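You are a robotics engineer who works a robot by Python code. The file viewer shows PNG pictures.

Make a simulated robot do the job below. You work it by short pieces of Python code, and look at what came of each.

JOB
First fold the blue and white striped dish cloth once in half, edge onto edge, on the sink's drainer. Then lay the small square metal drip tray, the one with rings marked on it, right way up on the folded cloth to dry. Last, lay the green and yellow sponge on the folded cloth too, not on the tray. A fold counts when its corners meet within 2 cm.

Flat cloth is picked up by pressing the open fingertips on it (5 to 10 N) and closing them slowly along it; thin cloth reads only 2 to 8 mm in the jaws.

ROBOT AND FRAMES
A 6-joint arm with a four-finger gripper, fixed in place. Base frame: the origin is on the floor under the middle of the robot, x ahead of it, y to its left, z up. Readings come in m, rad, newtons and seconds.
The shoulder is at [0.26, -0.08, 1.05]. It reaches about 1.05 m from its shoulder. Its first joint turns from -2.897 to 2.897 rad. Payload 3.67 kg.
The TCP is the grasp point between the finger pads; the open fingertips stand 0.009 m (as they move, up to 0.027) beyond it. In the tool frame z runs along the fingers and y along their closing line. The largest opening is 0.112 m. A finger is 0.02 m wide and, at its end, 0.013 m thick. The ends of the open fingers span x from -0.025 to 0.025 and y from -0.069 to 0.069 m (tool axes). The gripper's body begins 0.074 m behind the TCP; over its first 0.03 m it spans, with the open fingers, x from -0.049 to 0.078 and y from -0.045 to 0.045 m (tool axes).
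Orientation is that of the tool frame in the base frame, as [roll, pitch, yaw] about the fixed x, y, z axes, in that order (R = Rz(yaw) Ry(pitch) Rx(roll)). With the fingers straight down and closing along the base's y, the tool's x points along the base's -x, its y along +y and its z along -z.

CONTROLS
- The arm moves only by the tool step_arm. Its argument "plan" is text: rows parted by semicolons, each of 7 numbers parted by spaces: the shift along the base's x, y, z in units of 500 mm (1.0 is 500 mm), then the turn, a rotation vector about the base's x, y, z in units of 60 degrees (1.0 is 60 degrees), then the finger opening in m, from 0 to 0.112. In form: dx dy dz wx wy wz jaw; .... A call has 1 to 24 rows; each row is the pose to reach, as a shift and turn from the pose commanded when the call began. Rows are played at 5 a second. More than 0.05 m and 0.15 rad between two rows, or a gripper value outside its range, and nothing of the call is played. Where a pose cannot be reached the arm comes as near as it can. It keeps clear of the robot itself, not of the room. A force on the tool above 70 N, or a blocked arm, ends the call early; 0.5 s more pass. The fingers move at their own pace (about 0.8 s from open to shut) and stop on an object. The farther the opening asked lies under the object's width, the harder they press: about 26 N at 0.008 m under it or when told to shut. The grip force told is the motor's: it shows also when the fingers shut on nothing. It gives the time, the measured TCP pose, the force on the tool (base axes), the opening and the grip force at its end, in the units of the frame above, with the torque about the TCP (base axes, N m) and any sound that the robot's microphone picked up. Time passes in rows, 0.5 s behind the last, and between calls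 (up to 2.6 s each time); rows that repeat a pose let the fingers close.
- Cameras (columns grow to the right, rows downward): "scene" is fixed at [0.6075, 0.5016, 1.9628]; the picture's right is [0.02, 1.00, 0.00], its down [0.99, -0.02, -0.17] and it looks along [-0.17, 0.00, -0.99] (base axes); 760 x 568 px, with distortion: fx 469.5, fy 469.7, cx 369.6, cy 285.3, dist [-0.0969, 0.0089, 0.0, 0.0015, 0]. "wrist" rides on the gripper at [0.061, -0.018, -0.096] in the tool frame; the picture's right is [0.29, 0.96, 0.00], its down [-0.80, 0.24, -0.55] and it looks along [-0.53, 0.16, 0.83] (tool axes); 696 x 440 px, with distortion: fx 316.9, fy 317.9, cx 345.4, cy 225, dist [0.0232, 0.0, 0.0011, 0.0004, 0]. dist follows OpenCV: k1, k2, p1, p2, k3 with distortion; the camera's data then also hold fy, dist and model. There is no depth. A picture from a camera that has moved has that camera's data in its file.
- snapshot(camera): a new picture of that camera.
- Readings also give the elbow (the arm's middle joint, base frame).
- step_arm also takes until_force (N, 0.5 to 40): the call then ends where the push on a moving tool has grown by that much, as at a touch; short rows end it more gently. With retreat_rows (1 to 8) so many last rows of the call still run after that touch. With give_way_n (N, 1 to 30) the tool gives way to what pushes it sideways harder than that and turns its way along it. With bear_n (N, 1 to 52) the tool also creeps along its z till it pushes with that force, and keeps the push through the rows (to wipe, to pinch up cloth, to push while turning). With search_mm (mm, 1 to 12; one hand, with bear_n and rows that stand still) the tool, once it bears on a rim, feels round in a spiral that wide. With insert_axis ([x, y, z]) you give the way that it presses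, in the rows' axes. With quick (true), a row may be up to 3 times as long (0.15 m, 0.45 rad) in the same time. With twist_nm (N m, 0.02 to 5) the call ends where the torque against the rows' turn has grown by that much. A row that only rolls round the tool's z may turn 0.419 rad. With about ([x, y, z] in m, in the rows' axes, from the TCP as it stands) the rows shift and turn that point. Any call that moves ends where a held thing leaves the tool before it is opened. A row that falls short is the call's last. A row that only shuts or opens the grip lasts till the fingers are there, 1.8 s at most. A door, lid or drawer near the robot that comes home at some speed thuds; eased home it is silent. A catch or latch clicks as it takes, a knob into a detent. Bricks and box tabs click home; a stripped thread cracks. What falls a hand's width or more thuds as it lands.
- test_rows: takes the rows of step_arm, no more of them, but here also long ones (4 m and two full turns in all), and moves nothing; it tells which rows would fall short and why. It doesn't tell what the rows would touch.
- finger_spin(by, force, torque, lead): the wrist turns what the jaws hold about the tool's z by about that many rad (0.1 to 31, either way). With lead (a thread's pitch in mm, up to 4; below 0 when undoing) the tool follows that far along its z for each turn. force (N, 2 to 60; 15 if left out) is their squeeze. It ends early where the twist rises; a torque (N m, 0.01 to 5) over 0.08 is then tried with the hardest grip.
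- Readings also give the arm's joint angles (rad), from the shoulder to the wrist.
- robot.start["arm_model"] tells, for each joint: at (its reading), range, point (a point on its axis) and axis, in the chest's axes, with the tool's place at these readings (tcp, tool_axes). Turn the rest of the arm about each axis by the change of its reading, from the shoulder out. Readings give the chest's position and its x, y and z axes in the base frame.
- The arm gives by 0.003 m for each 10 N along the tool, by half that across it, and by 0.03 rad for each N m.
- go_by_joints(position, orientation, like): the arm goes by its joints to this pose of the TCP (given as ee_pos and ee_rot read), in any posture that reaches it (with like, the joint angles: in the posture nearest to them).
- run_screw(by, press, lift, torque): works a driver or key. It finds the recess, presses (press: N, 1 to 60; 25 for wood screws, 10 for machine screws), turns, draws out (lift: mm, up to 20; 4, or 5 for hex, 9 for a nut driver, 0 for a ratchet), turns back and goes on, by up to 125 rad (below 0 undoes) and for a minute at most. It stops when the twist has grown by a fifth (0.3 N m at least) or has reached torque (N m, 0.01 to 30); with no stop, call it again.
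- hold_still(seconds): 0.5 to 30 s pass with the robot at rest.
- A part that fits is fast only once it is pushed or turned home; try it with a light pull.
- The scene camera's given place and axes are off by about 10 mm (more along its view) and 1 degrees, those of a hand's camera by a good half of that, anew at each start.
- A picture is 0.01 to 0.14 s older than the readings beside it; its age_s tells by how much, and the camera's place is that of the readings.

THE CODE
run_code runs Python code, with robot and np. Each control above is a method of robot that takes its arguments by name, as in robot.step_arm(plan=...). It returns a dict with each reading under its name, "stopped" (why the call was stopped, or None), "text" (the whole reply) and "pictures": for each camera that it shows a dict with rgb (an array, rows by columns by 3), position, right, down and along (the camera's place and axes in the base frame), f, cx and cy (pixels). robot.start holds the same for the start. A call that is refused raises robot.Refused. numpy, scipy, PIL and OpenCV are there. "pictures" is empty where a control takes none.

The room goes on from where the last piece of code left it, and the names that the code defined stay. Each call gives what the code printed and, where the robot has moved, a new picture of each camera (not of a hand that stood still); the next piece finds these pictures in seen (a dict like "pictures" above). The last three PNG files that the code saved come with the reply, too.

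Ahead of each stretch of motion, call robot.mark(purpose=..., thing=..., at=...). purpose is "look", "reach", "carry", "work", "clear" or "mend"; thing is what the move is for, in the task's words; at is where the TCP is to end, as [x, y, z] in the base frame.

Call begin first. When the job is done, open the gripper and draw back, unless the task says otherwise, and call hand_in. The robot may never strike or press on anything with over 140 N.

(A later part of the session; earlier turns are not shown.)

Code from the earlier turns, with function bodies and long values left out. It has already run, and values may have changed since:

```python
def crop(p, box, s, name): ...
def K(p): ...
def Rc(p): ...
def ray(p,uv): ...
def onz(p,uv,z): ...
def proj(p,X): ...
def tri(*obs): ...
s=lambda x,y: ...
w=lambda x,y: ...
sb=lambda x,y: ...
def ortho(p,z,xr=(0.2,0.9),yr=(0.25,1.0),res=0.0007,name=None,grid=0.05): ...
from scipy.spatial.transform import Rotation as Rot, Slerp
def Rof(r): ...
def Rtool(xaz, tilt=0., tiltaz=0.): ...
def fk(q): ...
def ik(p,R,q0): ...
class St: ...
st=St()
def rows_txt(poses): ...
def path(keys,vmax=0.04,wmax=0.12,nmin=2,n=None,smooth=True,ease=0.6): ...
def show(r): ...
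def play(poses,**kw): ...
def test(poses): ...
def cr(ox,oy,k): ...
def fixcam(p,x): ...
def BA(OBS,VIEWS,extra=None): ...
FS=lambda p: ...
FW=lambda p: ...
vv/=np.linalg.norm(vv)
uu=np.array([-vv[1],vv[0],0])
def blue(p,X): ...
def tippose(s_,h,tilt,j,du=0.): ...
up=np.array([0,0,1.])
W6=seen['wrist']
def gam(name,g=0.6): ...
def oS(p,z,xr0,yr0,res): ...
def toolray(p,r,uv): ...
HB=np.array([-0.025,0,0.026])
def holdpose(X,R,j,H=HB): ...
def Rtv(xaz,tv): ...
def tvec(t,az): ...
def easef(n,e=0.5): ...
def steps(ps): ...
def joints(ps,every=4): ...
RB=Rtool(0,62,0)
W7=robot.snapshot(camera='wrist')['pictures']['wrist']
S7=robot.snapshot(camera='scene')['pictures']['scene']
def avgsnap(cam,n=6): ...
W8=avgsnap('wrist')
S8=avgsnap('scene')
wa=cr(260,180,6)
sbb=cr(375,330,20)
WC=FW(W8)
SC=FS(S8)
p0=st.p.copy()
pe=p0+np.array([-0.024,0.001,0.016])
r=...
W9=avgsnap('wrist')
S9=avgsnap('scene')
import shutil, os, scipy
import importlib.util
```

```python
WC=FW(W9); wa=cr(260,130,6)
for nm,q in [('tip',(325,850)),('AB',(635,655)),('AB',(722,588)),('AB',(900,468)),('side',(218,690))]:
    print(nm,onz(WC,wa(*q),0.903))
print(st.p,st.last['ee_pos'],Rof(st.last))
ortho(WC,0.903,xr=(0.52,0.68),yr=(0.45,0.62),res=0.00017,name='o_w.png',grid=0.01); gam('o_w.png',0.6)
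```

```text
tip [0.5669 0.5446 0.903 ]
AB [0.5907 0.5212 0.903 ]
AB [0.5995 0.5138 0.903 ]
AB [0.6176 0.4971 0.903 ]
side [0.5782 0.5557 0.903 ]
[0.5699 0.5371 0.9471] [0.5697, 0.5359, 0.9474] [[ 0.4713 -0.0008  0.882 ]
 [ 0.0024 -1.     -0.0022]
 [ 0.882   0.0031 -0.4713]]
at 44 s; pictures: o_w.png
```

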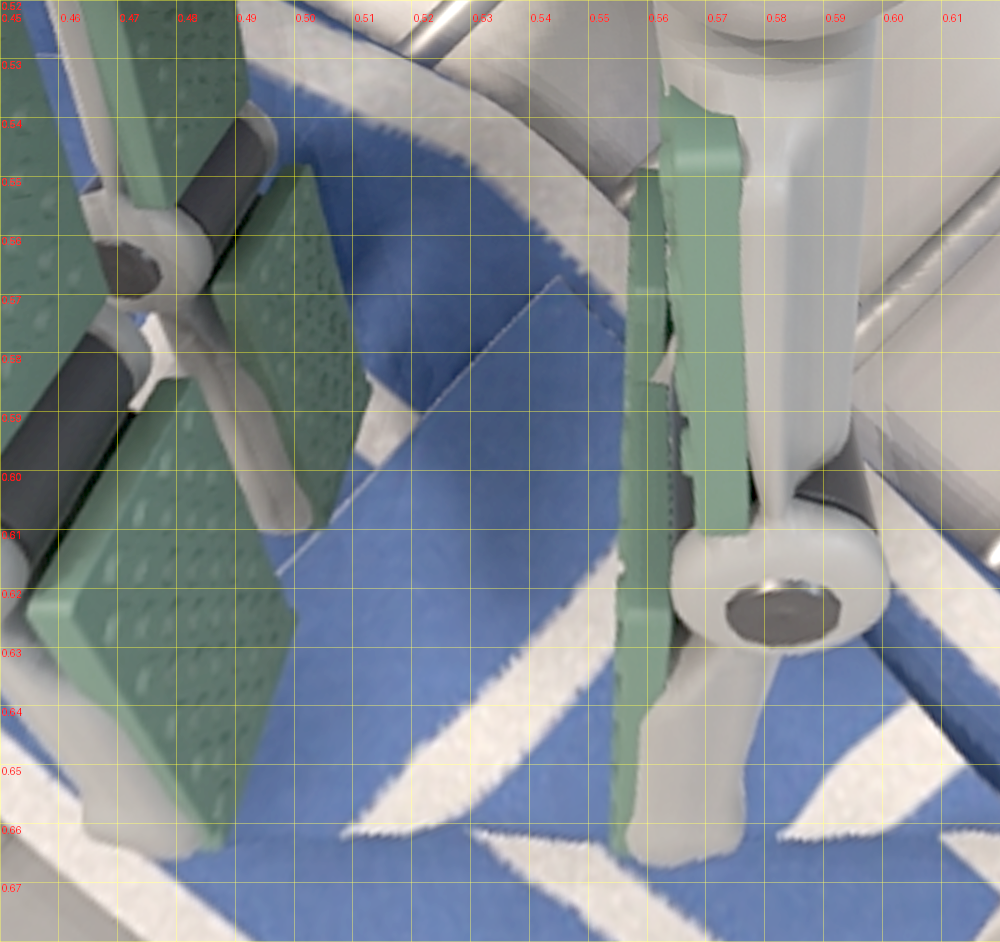

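```python
RB2=Rot.from_rotvec([0.005,0,0]).as_matrix()@RB
XB=np.array([0.593,0.5395,0.897])
robot.mark(purpose='mend',thing='far corner of the dish cloth',at=[float(v) for v in holdpose(XB,RB2,0)[0]])
ps=[holdpose([0.587,0.538,0.913],RB2,0.044),holdpose([0.592,0.5395,0.911],RB2,0.05),holdpose([0.593,0.5395,0.907],RB2,0.05),holdpose([0.593,0.5395,0.903],RB2,0.05),holdpose([0.593,0.5395,0.900],RB2,0.05),holdpose([0.593,0.5395,0.8975],RB2,0.05),holdpose([0.593,0.5395,0.895],RB2,0.05),holdpose([0.593,0.5395,0.893],RB2,0.05)]
r=play(ps,until_force=2.0)
print('hold corner',np.array(r['ee_pos'])+Rof(r)@HB, Rof(r)[2,1])
W10=avgsnap('wrist'); crop(W10,(260,130,440,340),6,'a.png'); gam('a.png',0.55)
```

```text
t 45.8 pos [0.5816, 0.5392, 0.9313] rot [-3.13, -1.079, -0.01] F [0.1, 0.3, 1.3] T [0.01, 0.0, 0.03] gap 0.0499 grip 0.1 stopped stopped in row 8: the force on the tool changed by as much as was asked; the commanded pose now lies on the row's line, as far along as the tool got
    joint angles: [-1.405, 0.824, 0.0, 1.766, -1.433, 1.072, -0.621] | joints allow a turn about the tool's z of: [3.491, -2.269] | stopped in row 8: the force on the tool changed by as much as was asked; the commanded pose now lies on the row's line, as far along as the tool got
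hold corner [0.5927 0.5394 0.897 ] -0.005474045339503738
at 46 s; pictures: scene, wrist, a.png
```

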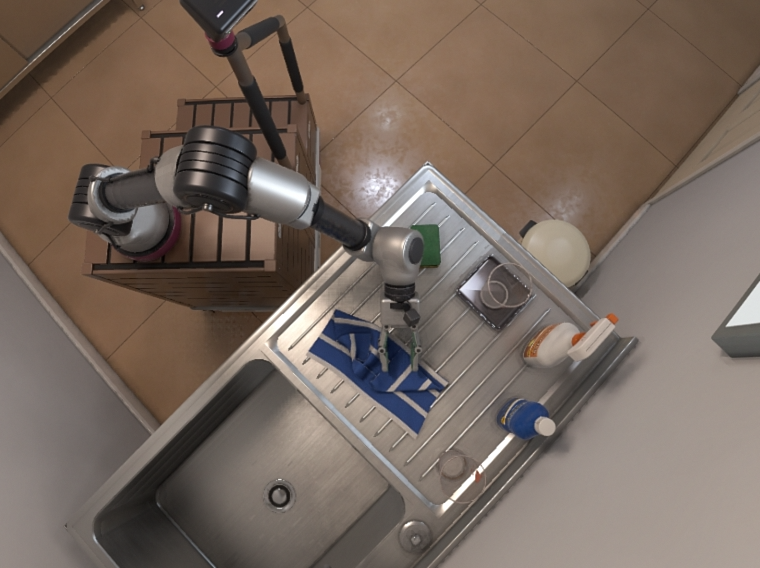

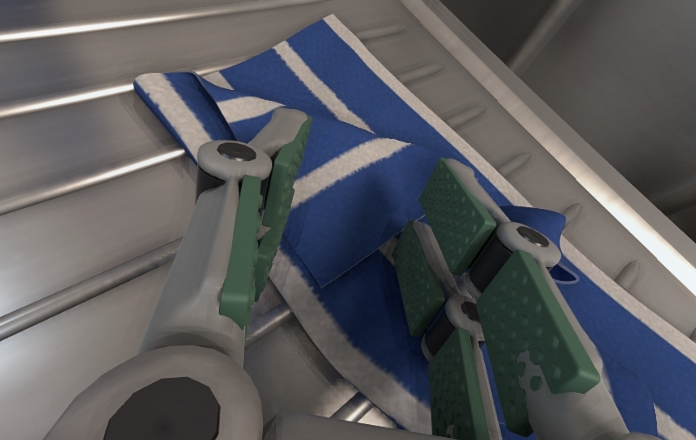

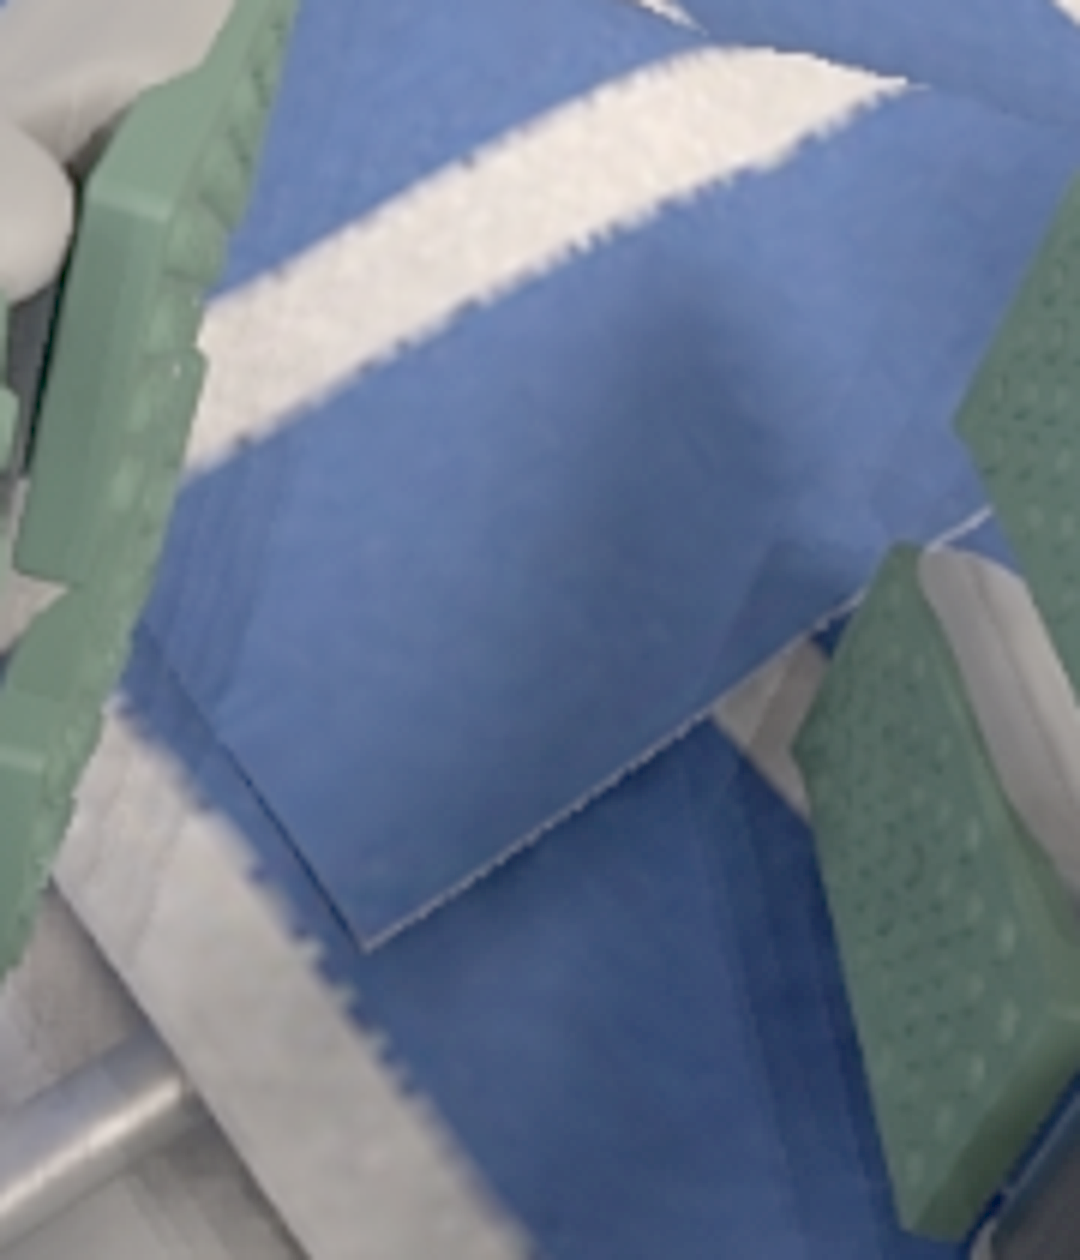

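```python
p0=st.p.copy(); ey=np.array([0,1.,0])
r=play([(p0+ey*(0.05-j)/2,st.R,j) for j in (0.046,0.042,0.038,0.034,0.030,0.030)])
W11=avgsnap('wrist'); crop(W11,(260,130,440,340),6,'a.png'); gam('a.png',0.55)
S11=avgsnap('scene'); crop(S11,(290,280,470,450),6,'b.png')
```

```text
t 47.0 pos [0.5833, 0.5486, 0.9315] rot [-3.134, -1.078, -0.007] F [0.9, -0.5, 2.6] T [0.0, -0.04, 0.02] gap 0.0291 grip 0.0 stopped None
    joint angles: [-1.408, 0.841, 0.0, 1.728, -1.415, 1.077, -0.648] | joints allow a turn about the tool's z of: [3.665, -2.269]
at 47 s; pictures: scene, wrist, a.png, b.png
```

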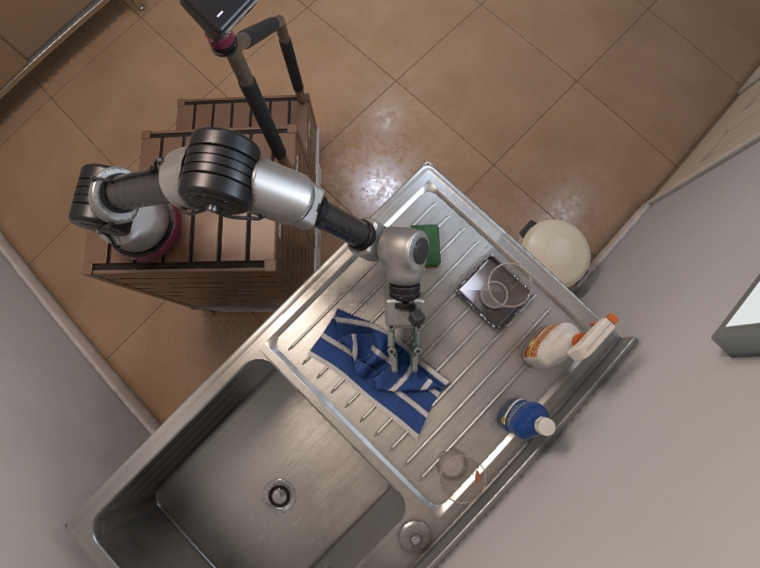

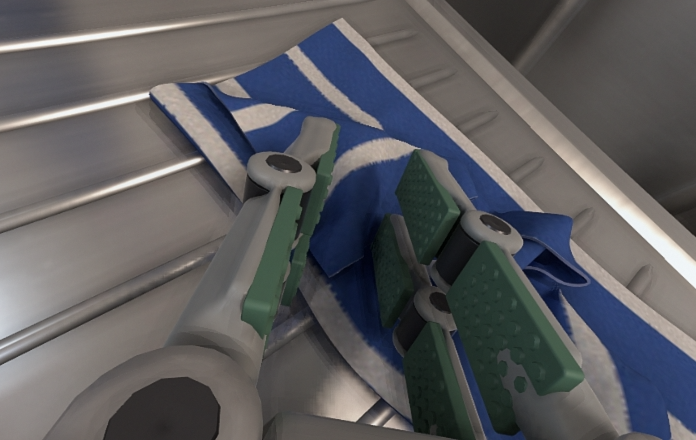

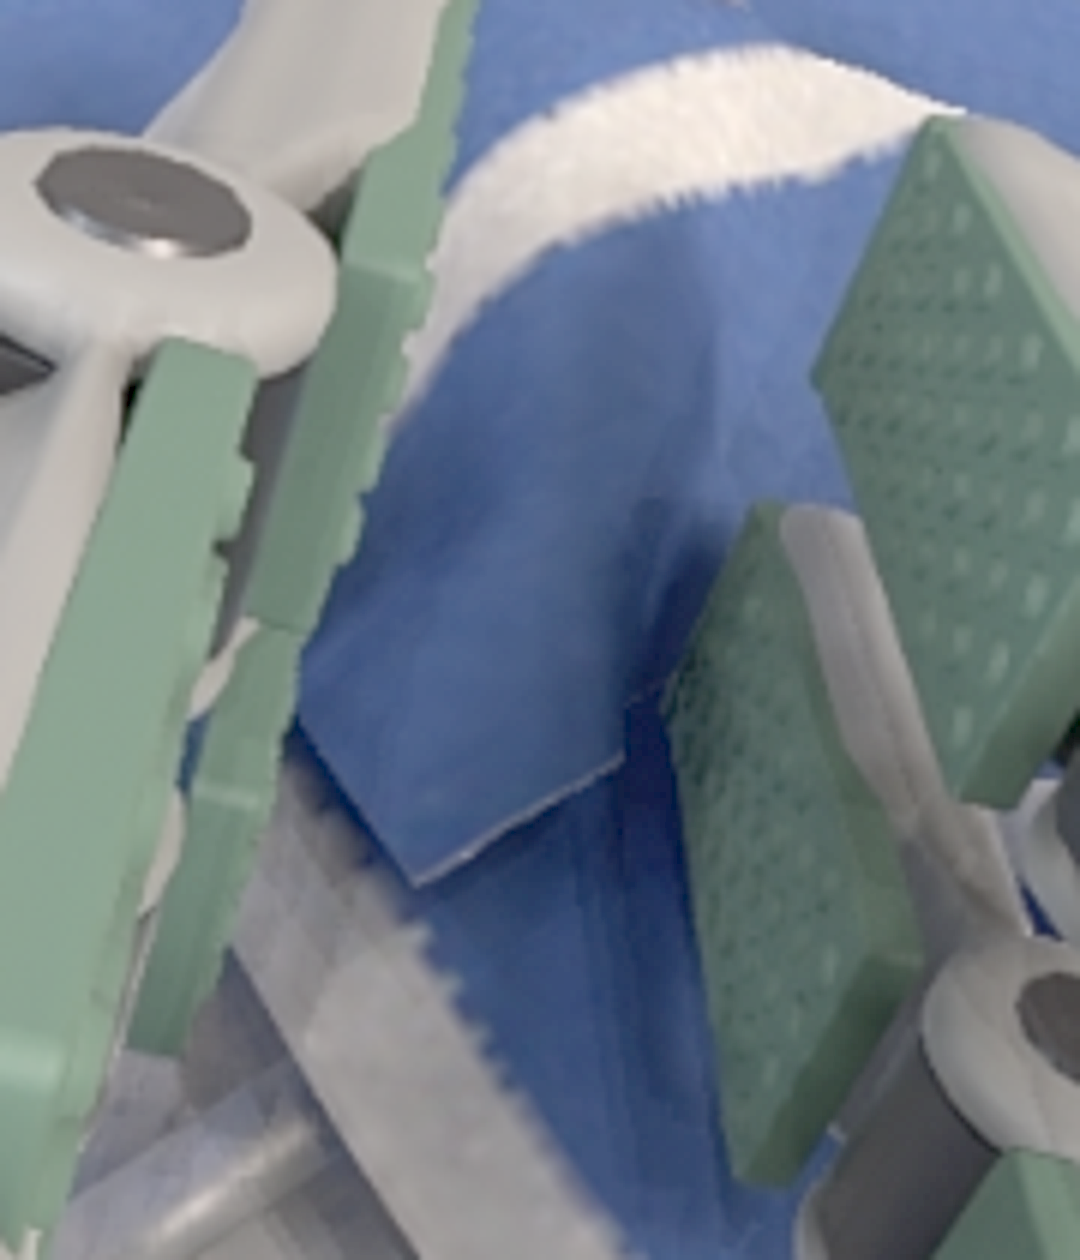

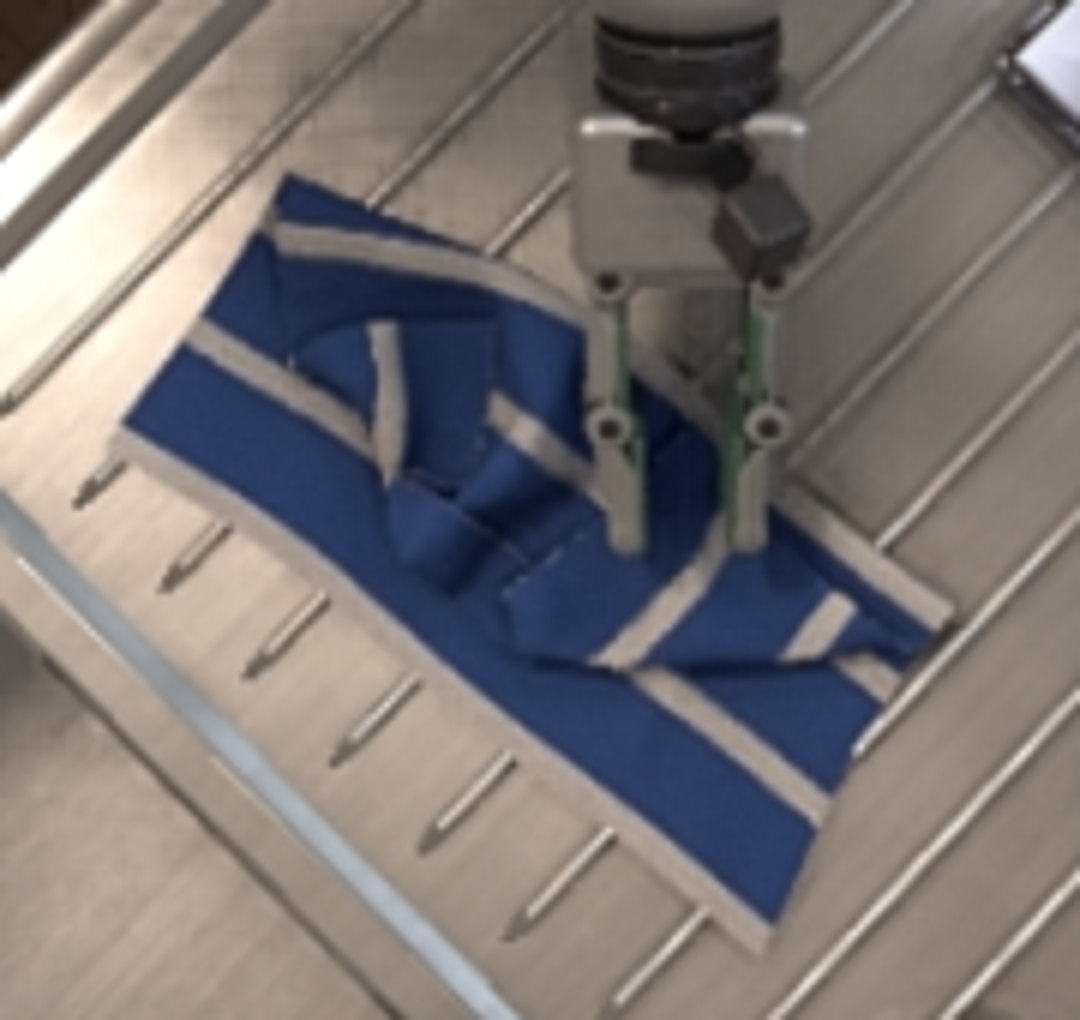

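```python
p0=st.p.copy(); R0=st.R.copy(); j0=0.030
pin=p0+R0@np.array([-0.025,-j0/2-0.003,0.026])
ps=[]
for k,j in enumerate((0.026,0.022,0.018,0.014,0.010,0.005,0.0,0.0,0.0)):
    Rk=Rot.from_rotvec([-0.05*min(1,(k+1)/2),0,0]).as_matrix()@R0
    jj=max(j,0.003)
    ps.append((pin+up*0.0004*min(k,5)*0-Rk@np.array([-0.025,-jj/2-0.003,0.026]),Rk,j))
r=play(ps)
W12=avgsnap('wrist'); crop(W12,(260,100,440,310),6,'a.png'); gam('a.png',0.55)
S12=avgsnap('scene'); crop(S12,(290,280,470,450),6,'b.png')
```

```text
t 54.2 pos [0.5826, 0.5634, 0.9326] rot [3.041, -1.077, 0.087] F [-0.2, -0.6, -0.2] T [0.04, 0.02, -0.02] gap 0.0066 grip 6.6 stopped None
    mean force: [-0.01, -0.01, 0.78] | joint angles: [-1.419, 0.88, 0.0, 1.642, -1.363, 1.108, -0.752] | joints allow a turn about the tool's z of: [3.665, -2.269]
at 54 s; pictures: scene, wrist, a.png, b.png
```

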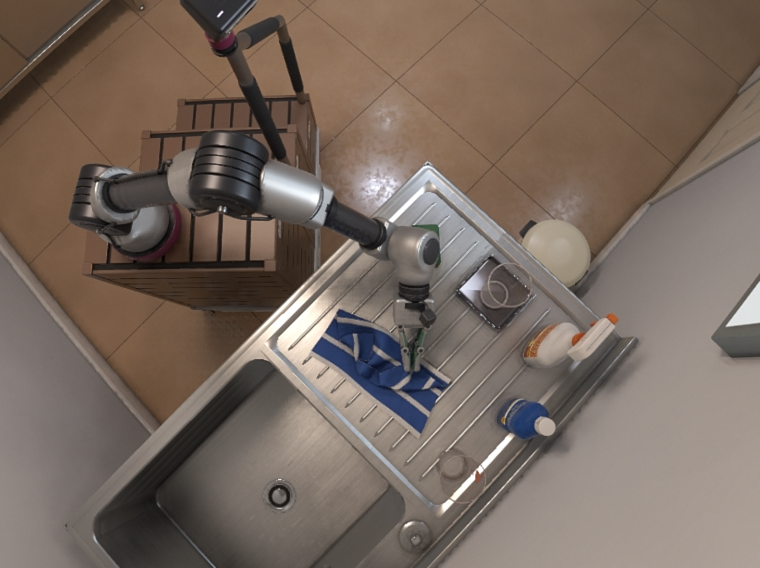

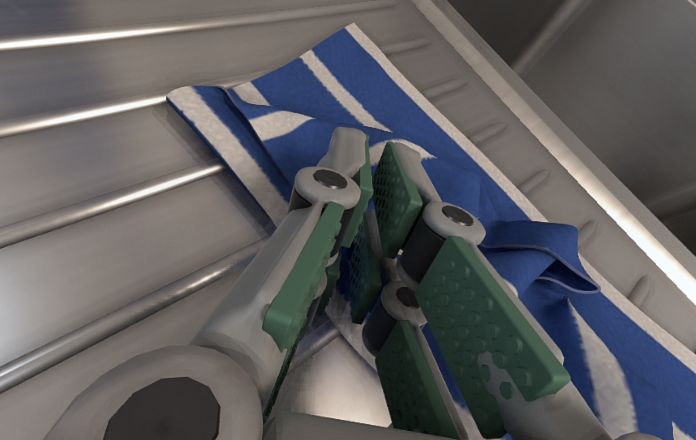

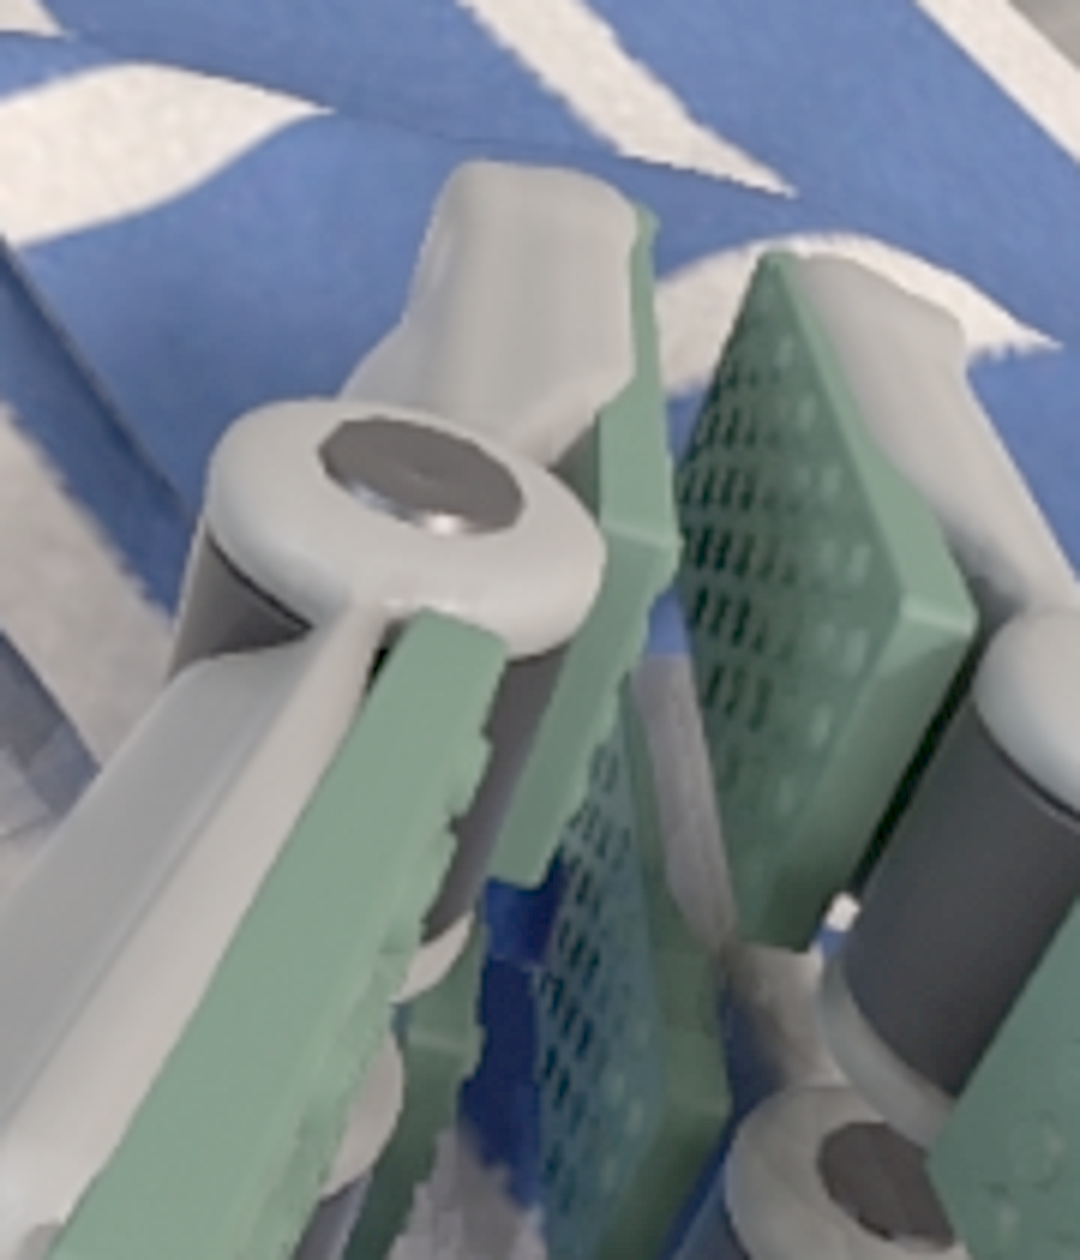

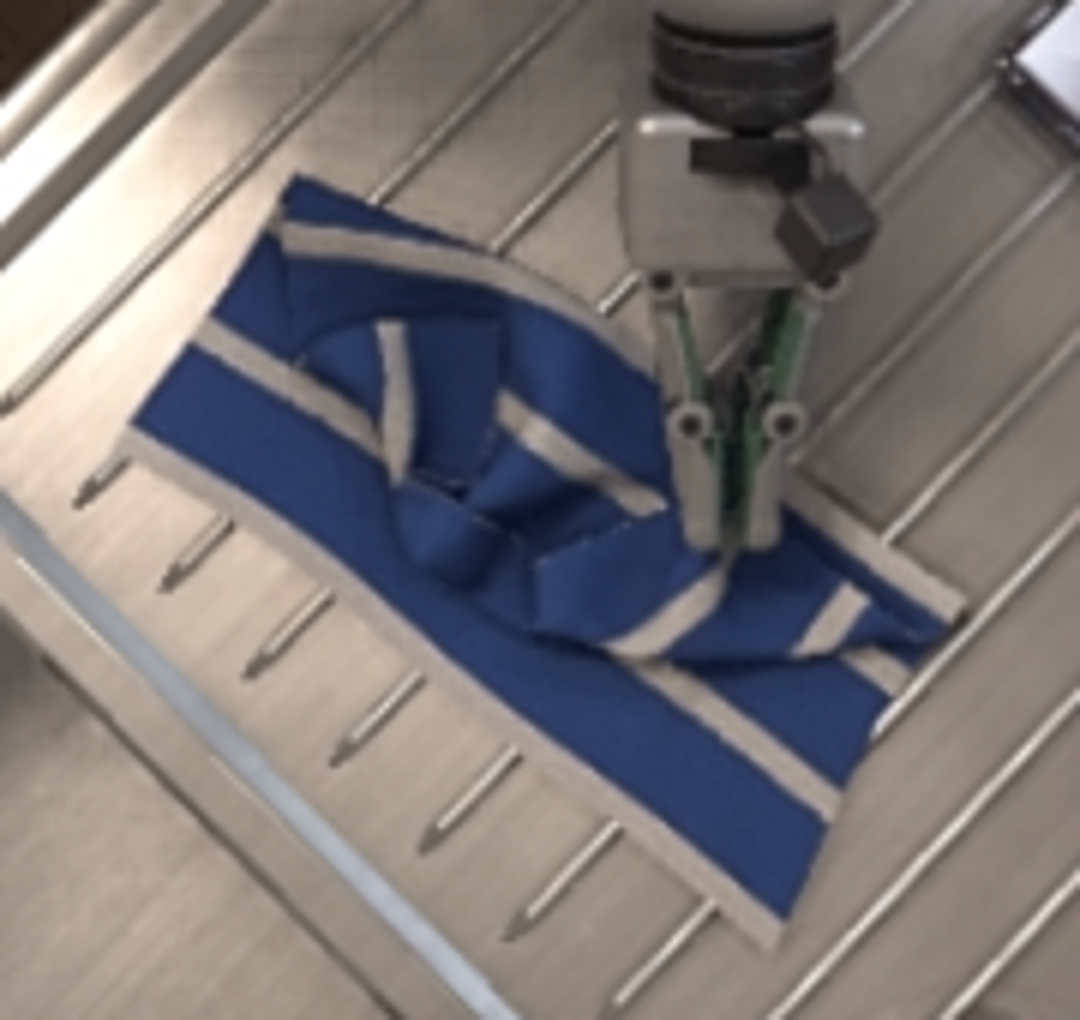

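```python
X0=st.p+st.R@HB; R0=st.R.copy(); print(X0)
robot.mark(purpose='work',thing='far corner of the dish cloth',at=[0.745,0.555,0.93])
ps=[]
for k in easef(6,0.6):
    th=np.radians(35*k)
    Rk=Rot.from_rotvec([0,np.radians(12*k),0]).as_matrix()@R0
    ps.append(holdpose(X0+np.array([0.06*(1-np.cos(th)),0,0.06*np.sin(th)]),Rk,0.))
print(ps[-1][1][:,2])
r=play(ps)
W13=avgsnap('wrist'); crop(W13,(160,60,600,440),2,'a.png'); gam('a.png',0.55)
S13=avgsnap('scene'); crop(S13,(290,280,470,450),6,'b.png'); gam('b.png',0.75)
```

```text
[0.5928 0.5629 0.8973]
[ 0.7661 -0.0211 -0.6423]
t 55.8 pos [0.6008, 0.5654, 0.9671] rot [3.077, -0.869, 0.059] F [0.5, -0.3, 0.5] T [0.03, 0.01, 0.0] gap 0.0066 grip 5.6 stopped None
    joint angles: [-1.374, 0.792, 0.0, 1.574, -1.127, 0.988, -1.028] | joints allow a turn about the tool's z of: [4.014, -1.92]
at 56 s; pictures: scene, wrist, a.png, b.png
```

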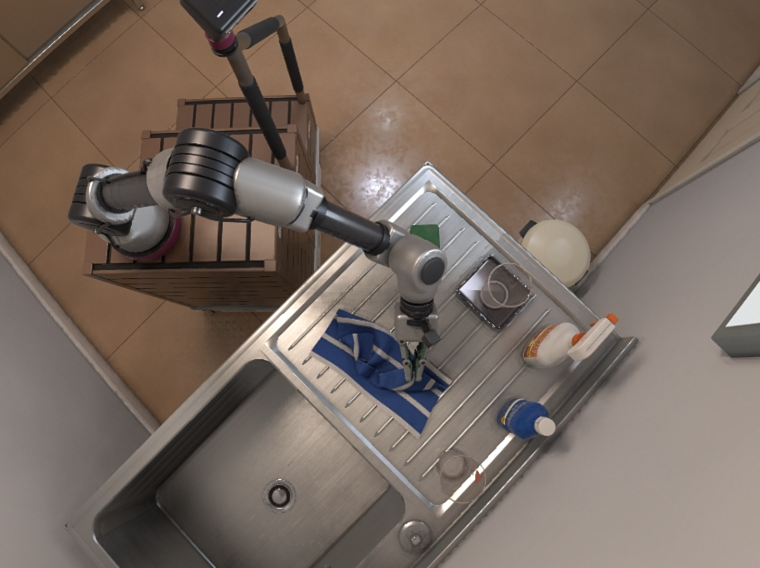

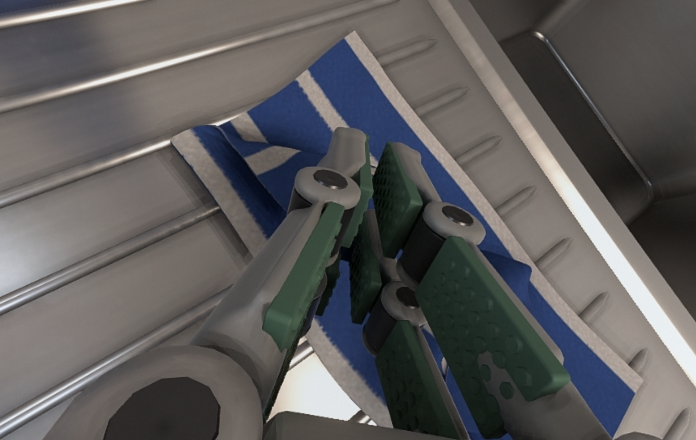

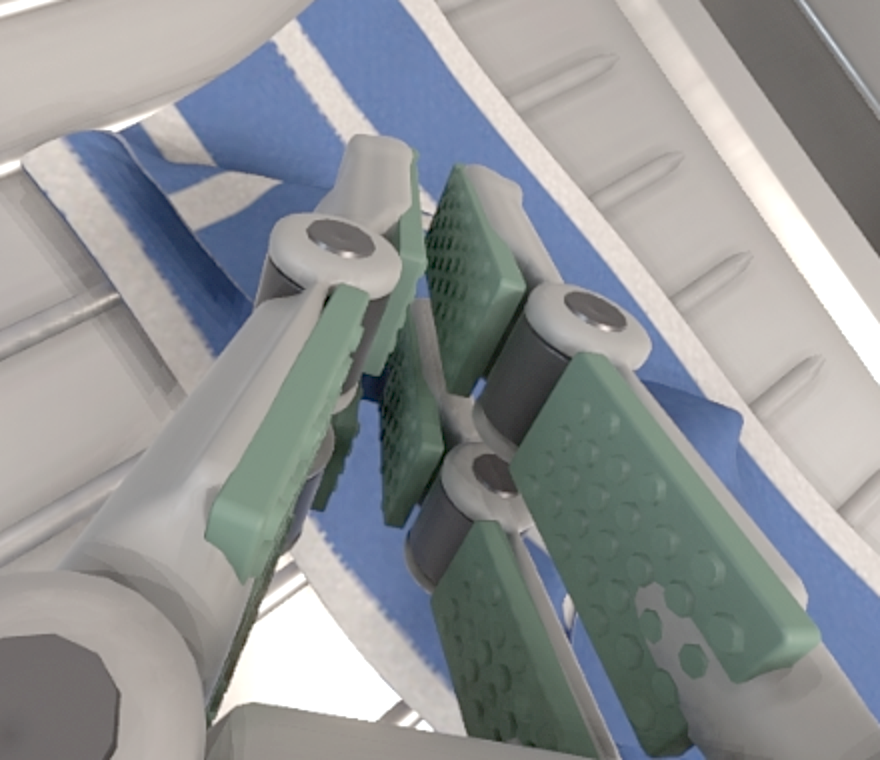

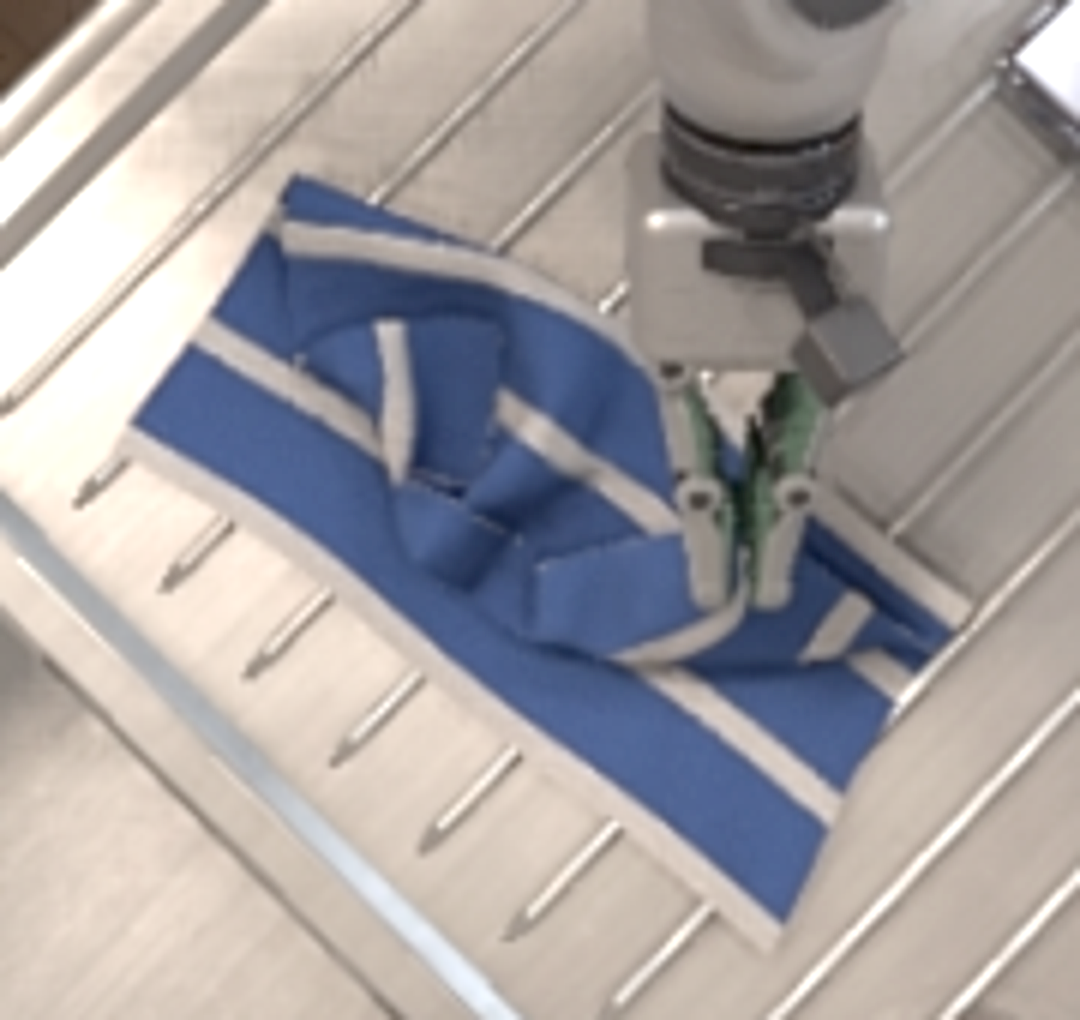

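```python
s6=cr(290,280,6)
Cn=onz(FS(S13),s6(774,953),0.897); Dn=onz(FS(S13),s6(120,445),0.897); Fr=onz(FS(S13),s6(972,612),0.902)
print(Cn,Dn,Fr,onz(FW(W13),(355,31),0.897))
OBST=[('cup2',(0.818,0.647),0.047,1.04),('cup',(0.447,0.756),0.047,1.04),('blue',(0.715,0.80),0.05,1.12),('spray',(0.555,0.865),0.06,1.17)]
def spheres(p,R,j):
    L=[((0.061,-0.018,-0.104),0.026),((0.045,0,-0.13),0.02)]
    for sx in (-.015,.015):
        for sy in (-1,1):
            L+= [((sx,sy*(j/2+0.006),0.016),0.012),((sx,sy*(j/2+0.013),-0.012),0.014),((sx,sy*(j/4+0.028),-0.045),0.014),((sx,sy*0.032,-0.085),0.02),((sx,sy*0.025,-0.115),0.022)]
    L+=[((0,0,-0.15),0.04),((0,0,-0.19),0.05),((0,0,-0.2365),0.065)]
    return [(p+R@np.array(c),r_) for c,r_ in L]
def clear(ps,obst=None,verbose=True):
    out={}
    for i,(p,R,j) in enumerate(ps):
        for c,r_ in spheres(p,R,j):
            for nm,xy,ro,top in (obst or OBST):
                d=np.hypot(max(np.hypot(c[0]-xy[0],c[1]-xy[1])-ro,0),max(c[2]-top,0))-r_
                if nm not in out or d<out[nm][0]: out[nm]=(round(float(d),3),i)
    print(out)
X1=st.p+st.R@HB; R1_=st.R.copy()
XE=np.array([Cn[0]-0.029,Cn[1]-0.006,0.912])
for Re in (Rtool(0,30,120),Rtool(0,35,125),Rtool(-5,38,128)):
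    pe=holdpose(XE,Re,0)[0]; print(pe,*ik(pe,Re,st.last['joint angles']), 'front tip z',(pe+Re@[0.025,0.016,0.026])[2])
Re=Rtool(0,33,122)
ps=[]
for k in easef(16,0.5):
    th=np.radians(35+(170-35)*k); rad=(XE[0]-X0[0])/(1-np.cos(np.radians(170)))
    X=np.array([X0[0]+rad*(1-np.cos(th)),X1[1]+(XE[1]-X1[1])*k,X0[2]+0.064*np.sin(th)+0.004*k])
    ps.append(holdpose(X,Rtv(0,tvec(50,-2)*(1-k)+tvec(33,122)*np.array([k,k**0.7])),0.))
print(steps(ps)); joints(ps); clear(ps); print(ps[-1][0]+ps[-1][1]@HB)
```

```text
[0.7597 0.5758 0.897 ] [0.5714 0.3365 0.897 ] [0.638  0.6519 0.902 ] [0.7655 0.576  0.897 ]
[0.7613 0.56   0.9283] [-0.8405  1.1424  0.      0.5943  0.5207  1.2695 -2.4246] 3.4219345660277046e-10 front tip z 0.8925717967697245
[0.7627 0.5597 0.9251] [-0.8092  1.2014  0.      0.495   0.6135  1.3543 -2.4402] 6.527302018846468e-10 front tip z 0.8880329626168545
[0.7632 0.5578 0.922 ] [-0.7904  1.2461  0.      0.421   0.6662  1.4165 -2.3504] 8.50584504826913e-12 front tip z 0.8838017333909323
(np.float64(0.015871172138471293), 0.09794043975341091)
0 [0.6068 0.5625 0.9746] [-1.35  0.76  0.    1.59 -1.11  0.92 -1.01] 0.0 wrist [0.432 0.559 1.134]
4 [0.6483 0.5593 0.994 ] [-1.23  0.69  0.    1.53 -0.75  0.69 -1.37] 0.0 wrist [0.525 0.52  1.192]
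8 [0.7091 0.558  0.9874] [-1.05  0.79  0.    1.19 -0.01  0.79 -2.09] 0.0 wrist [0.665 0.484 1.208]
12 [0.7514 0.5586 0.9516] [-0.88  1.01  0.    0.8   0.43  1.11 -2.41] 0.0 wrist [0.783 0.459 1.164]
15 [0.762  0.5596 0.927 ] [-0.82  1.16  0.    0.57  0.58  1.3  -2.45] 0.0 wrist [0.83  0.45  1.125]
{'cup2': (0.026, 15), 'cup': (0.113, 0), 'blue': (0.165, 7), 'spray': (0.192, 0)}
[0.7307 0.5698 0.9124]
at 56 s; pictures: none, as the robot has not moved
```

```python
XE=np.array([0.731,0.571,0.918]); Re=Rtool(0,27,116)
ps=[]
for k in easef(16,0.5):
    th=np.radians(35+(170-35)*k); rad=(XE[0]-X0[0])/(1-np.cos(np.radians(170)))
    X=np.array([X0[0]+rad*(1-np.cos(th)),X1[1]+(XE[1]-X1[1])*k,X0[2]+0.060*np.sin(th)+0.0103*k])
    ps.append(holdpose(X,Rtv(0,tvec(50,-2)*(1-k)+tvec(27,116)*np.array([k,k**0.7])),0.))
print(steps(ps)); joints(ps,15); clear(ps); print(ps[-1][0]+ps[-1][1]@HB,(ps[-1][0]+Re@[0.025,0.016,0.026]))
robot.mark(purpose='work',thing='far corner of the dish cloth',at=[float(v) for v in ps[-1][0]])
r=play(ps)
W14=avgsnap('wrist'); crop(W14,(160,60,600,440),2,'a.png'); gam('a.png',0.55)
S14=avgsnap('scene'); crop(S14,(290,280,470,450),6,'b.png'); gam('b.png',0.75)
```

```text
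(np.float64(0.01558028054972981), 0.08927900273126793)
0 [0.6067 0.5628 0.9722] [-1.35  0.77  0.    1.59 -1.11  0.93 -1.01] 0.0 wrist [0.432 0.56  1.131]
15 [0.7607 0.5615 0.9362] [-0.86  1.11  0.    0.63  0.46  1.23 -2.4 ] 0.0 wrist [0.808 0.465 1.147]
{'cup2': (0.023, 15), 'cup': (0.11, 0), 'blue': (0.162, 7), 'spray': (0.191, 0)}
[0.731 0.571 0.918] [0.7793 0.5586 0.9016]
t 59.3 pos [0.7609, 0.5604, 0.9362] rot [-2.711, 0.201, 0.049] F [-0.5, -0.2, 0.3] T [-0.04, -0.01, 0.0] gap 0.0066 grip 6.3 stopped None
    joint angles: [-0.862, 1.103, 0.0, 0.639, 0.459, 1.236, -2.402] | joints allow a turn about the tool's z of: [5.411, -0.524]
at 59 s; pictures: scene, wrist, a.png, b.png
```

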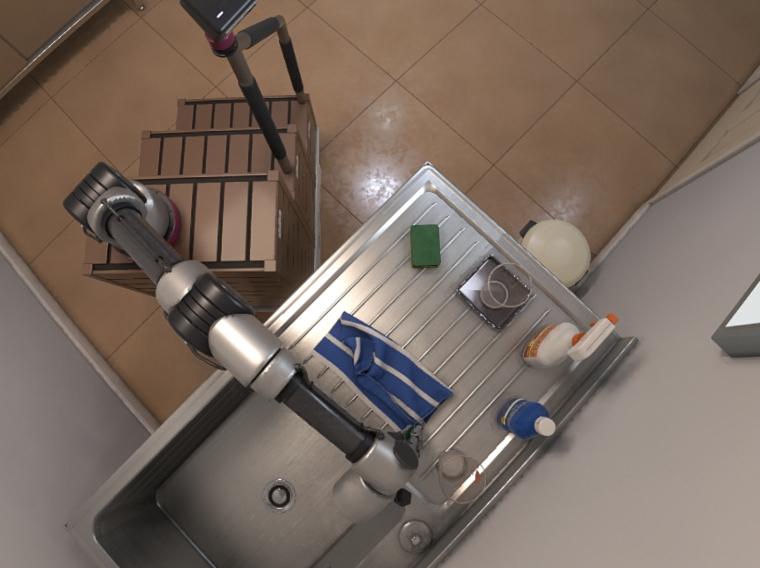

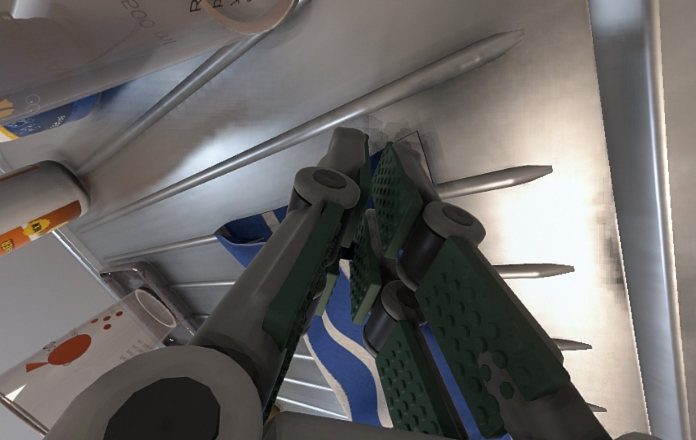

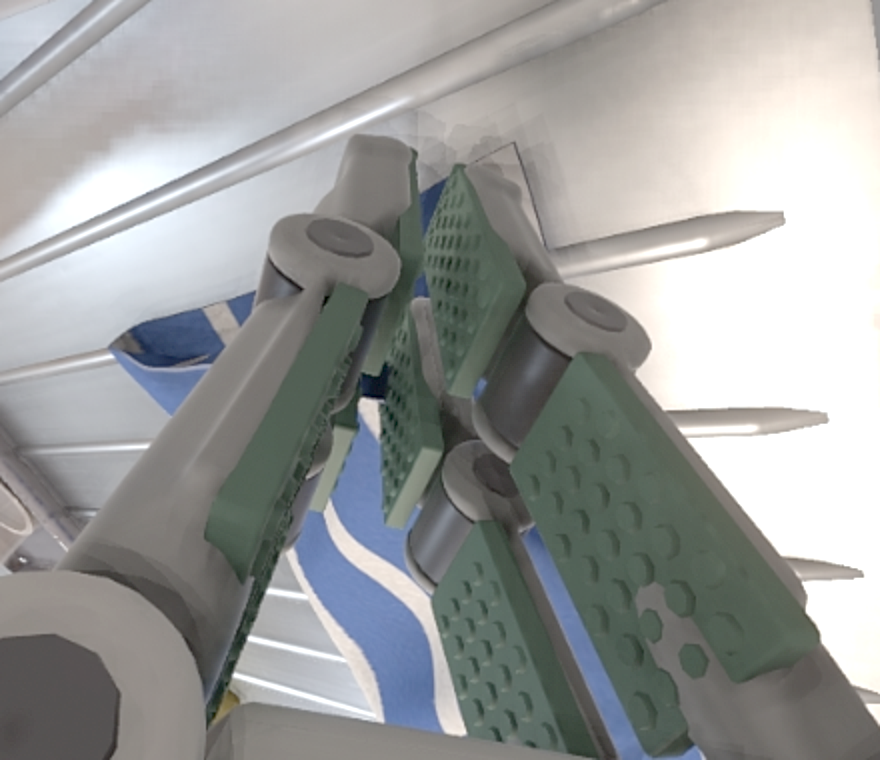

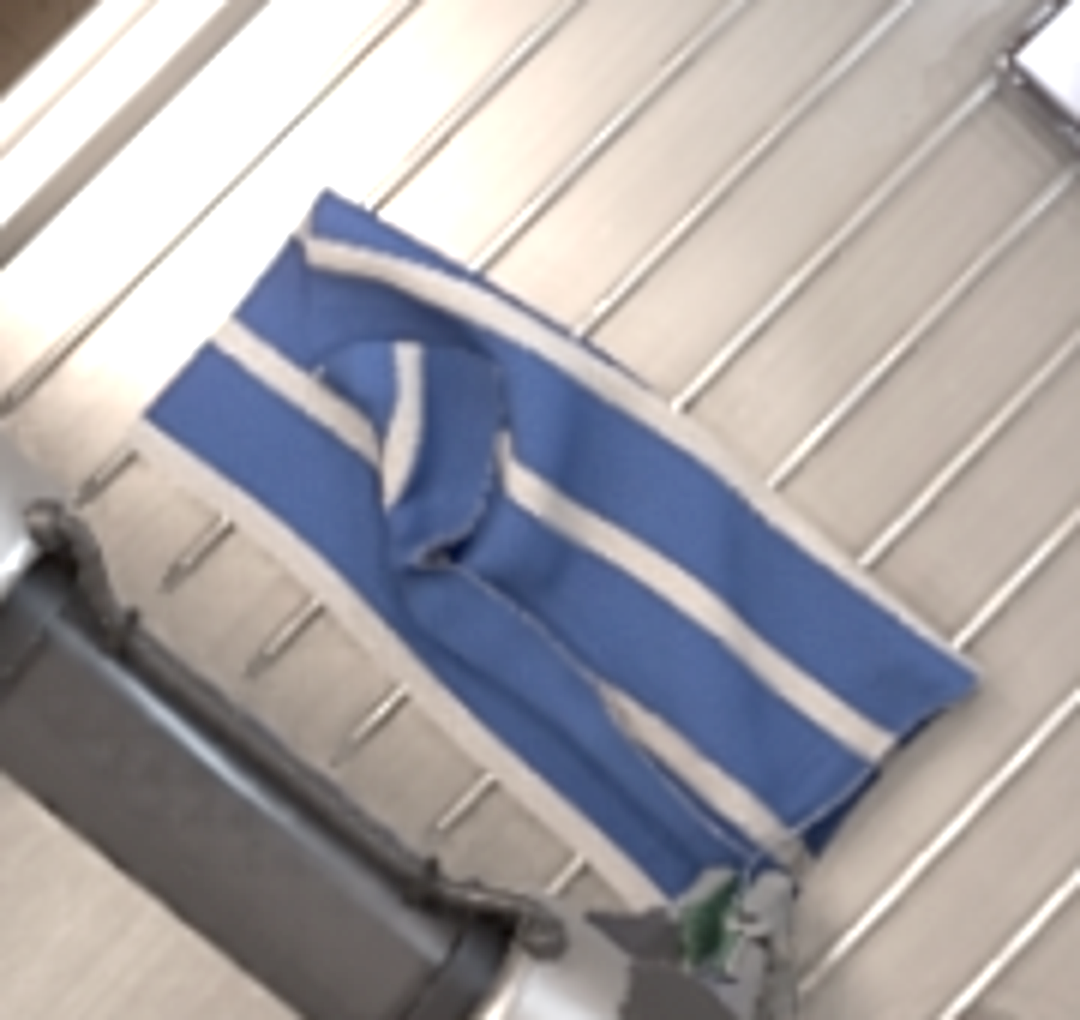

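```python
WC=FW(W14); SC=FS(S14); Xh=np.array(r['ee_pos'])+Rof(r)@HB
Cn=onz(WC,(417.5,131),0.897); print('C',Cn,'hold',Xh,'rel u,v',(Xh-Cn)@uu,(Xh-Cn)@vv)
print('F',*tri((SC,s6(982,685)),(WC,(214,234))),'D',onz(SC,s6(130,432),0.897))
print('DC edge',onz(WC,(435,184),0.897),onz(SC,s6(660,905),0.897),onz(SC,s6(400,655),0.897))
ortho(SC,0.903,xr=(0.42,0.80),yr=(0.28,0.68),res=0.00038,name='o_s.png',grid=0.02); gam('o_s.png',0.7)
crop(W14,(200,180,400,340),5,'a.png'); gam('a.png',0.55)
```

```text
C [0.7859 0.5595 0.897 ] hold [0.7312 0.5698 0.918 ] rel u,v -0.02383722562210278 -0.05025937828590742
F [0.6647 0.6545 0.9092] [0.0012415317033710705, 0.001241531703371112] D [0.5665 0.3402 0.897 ]
DC edge [0.7683 0.5434 0.897 ] [0.7418 0.5347 0.897 ] [0.6501 0.4408 0.897 ]
at 59 s; pictures: o_s.png, a.png
```

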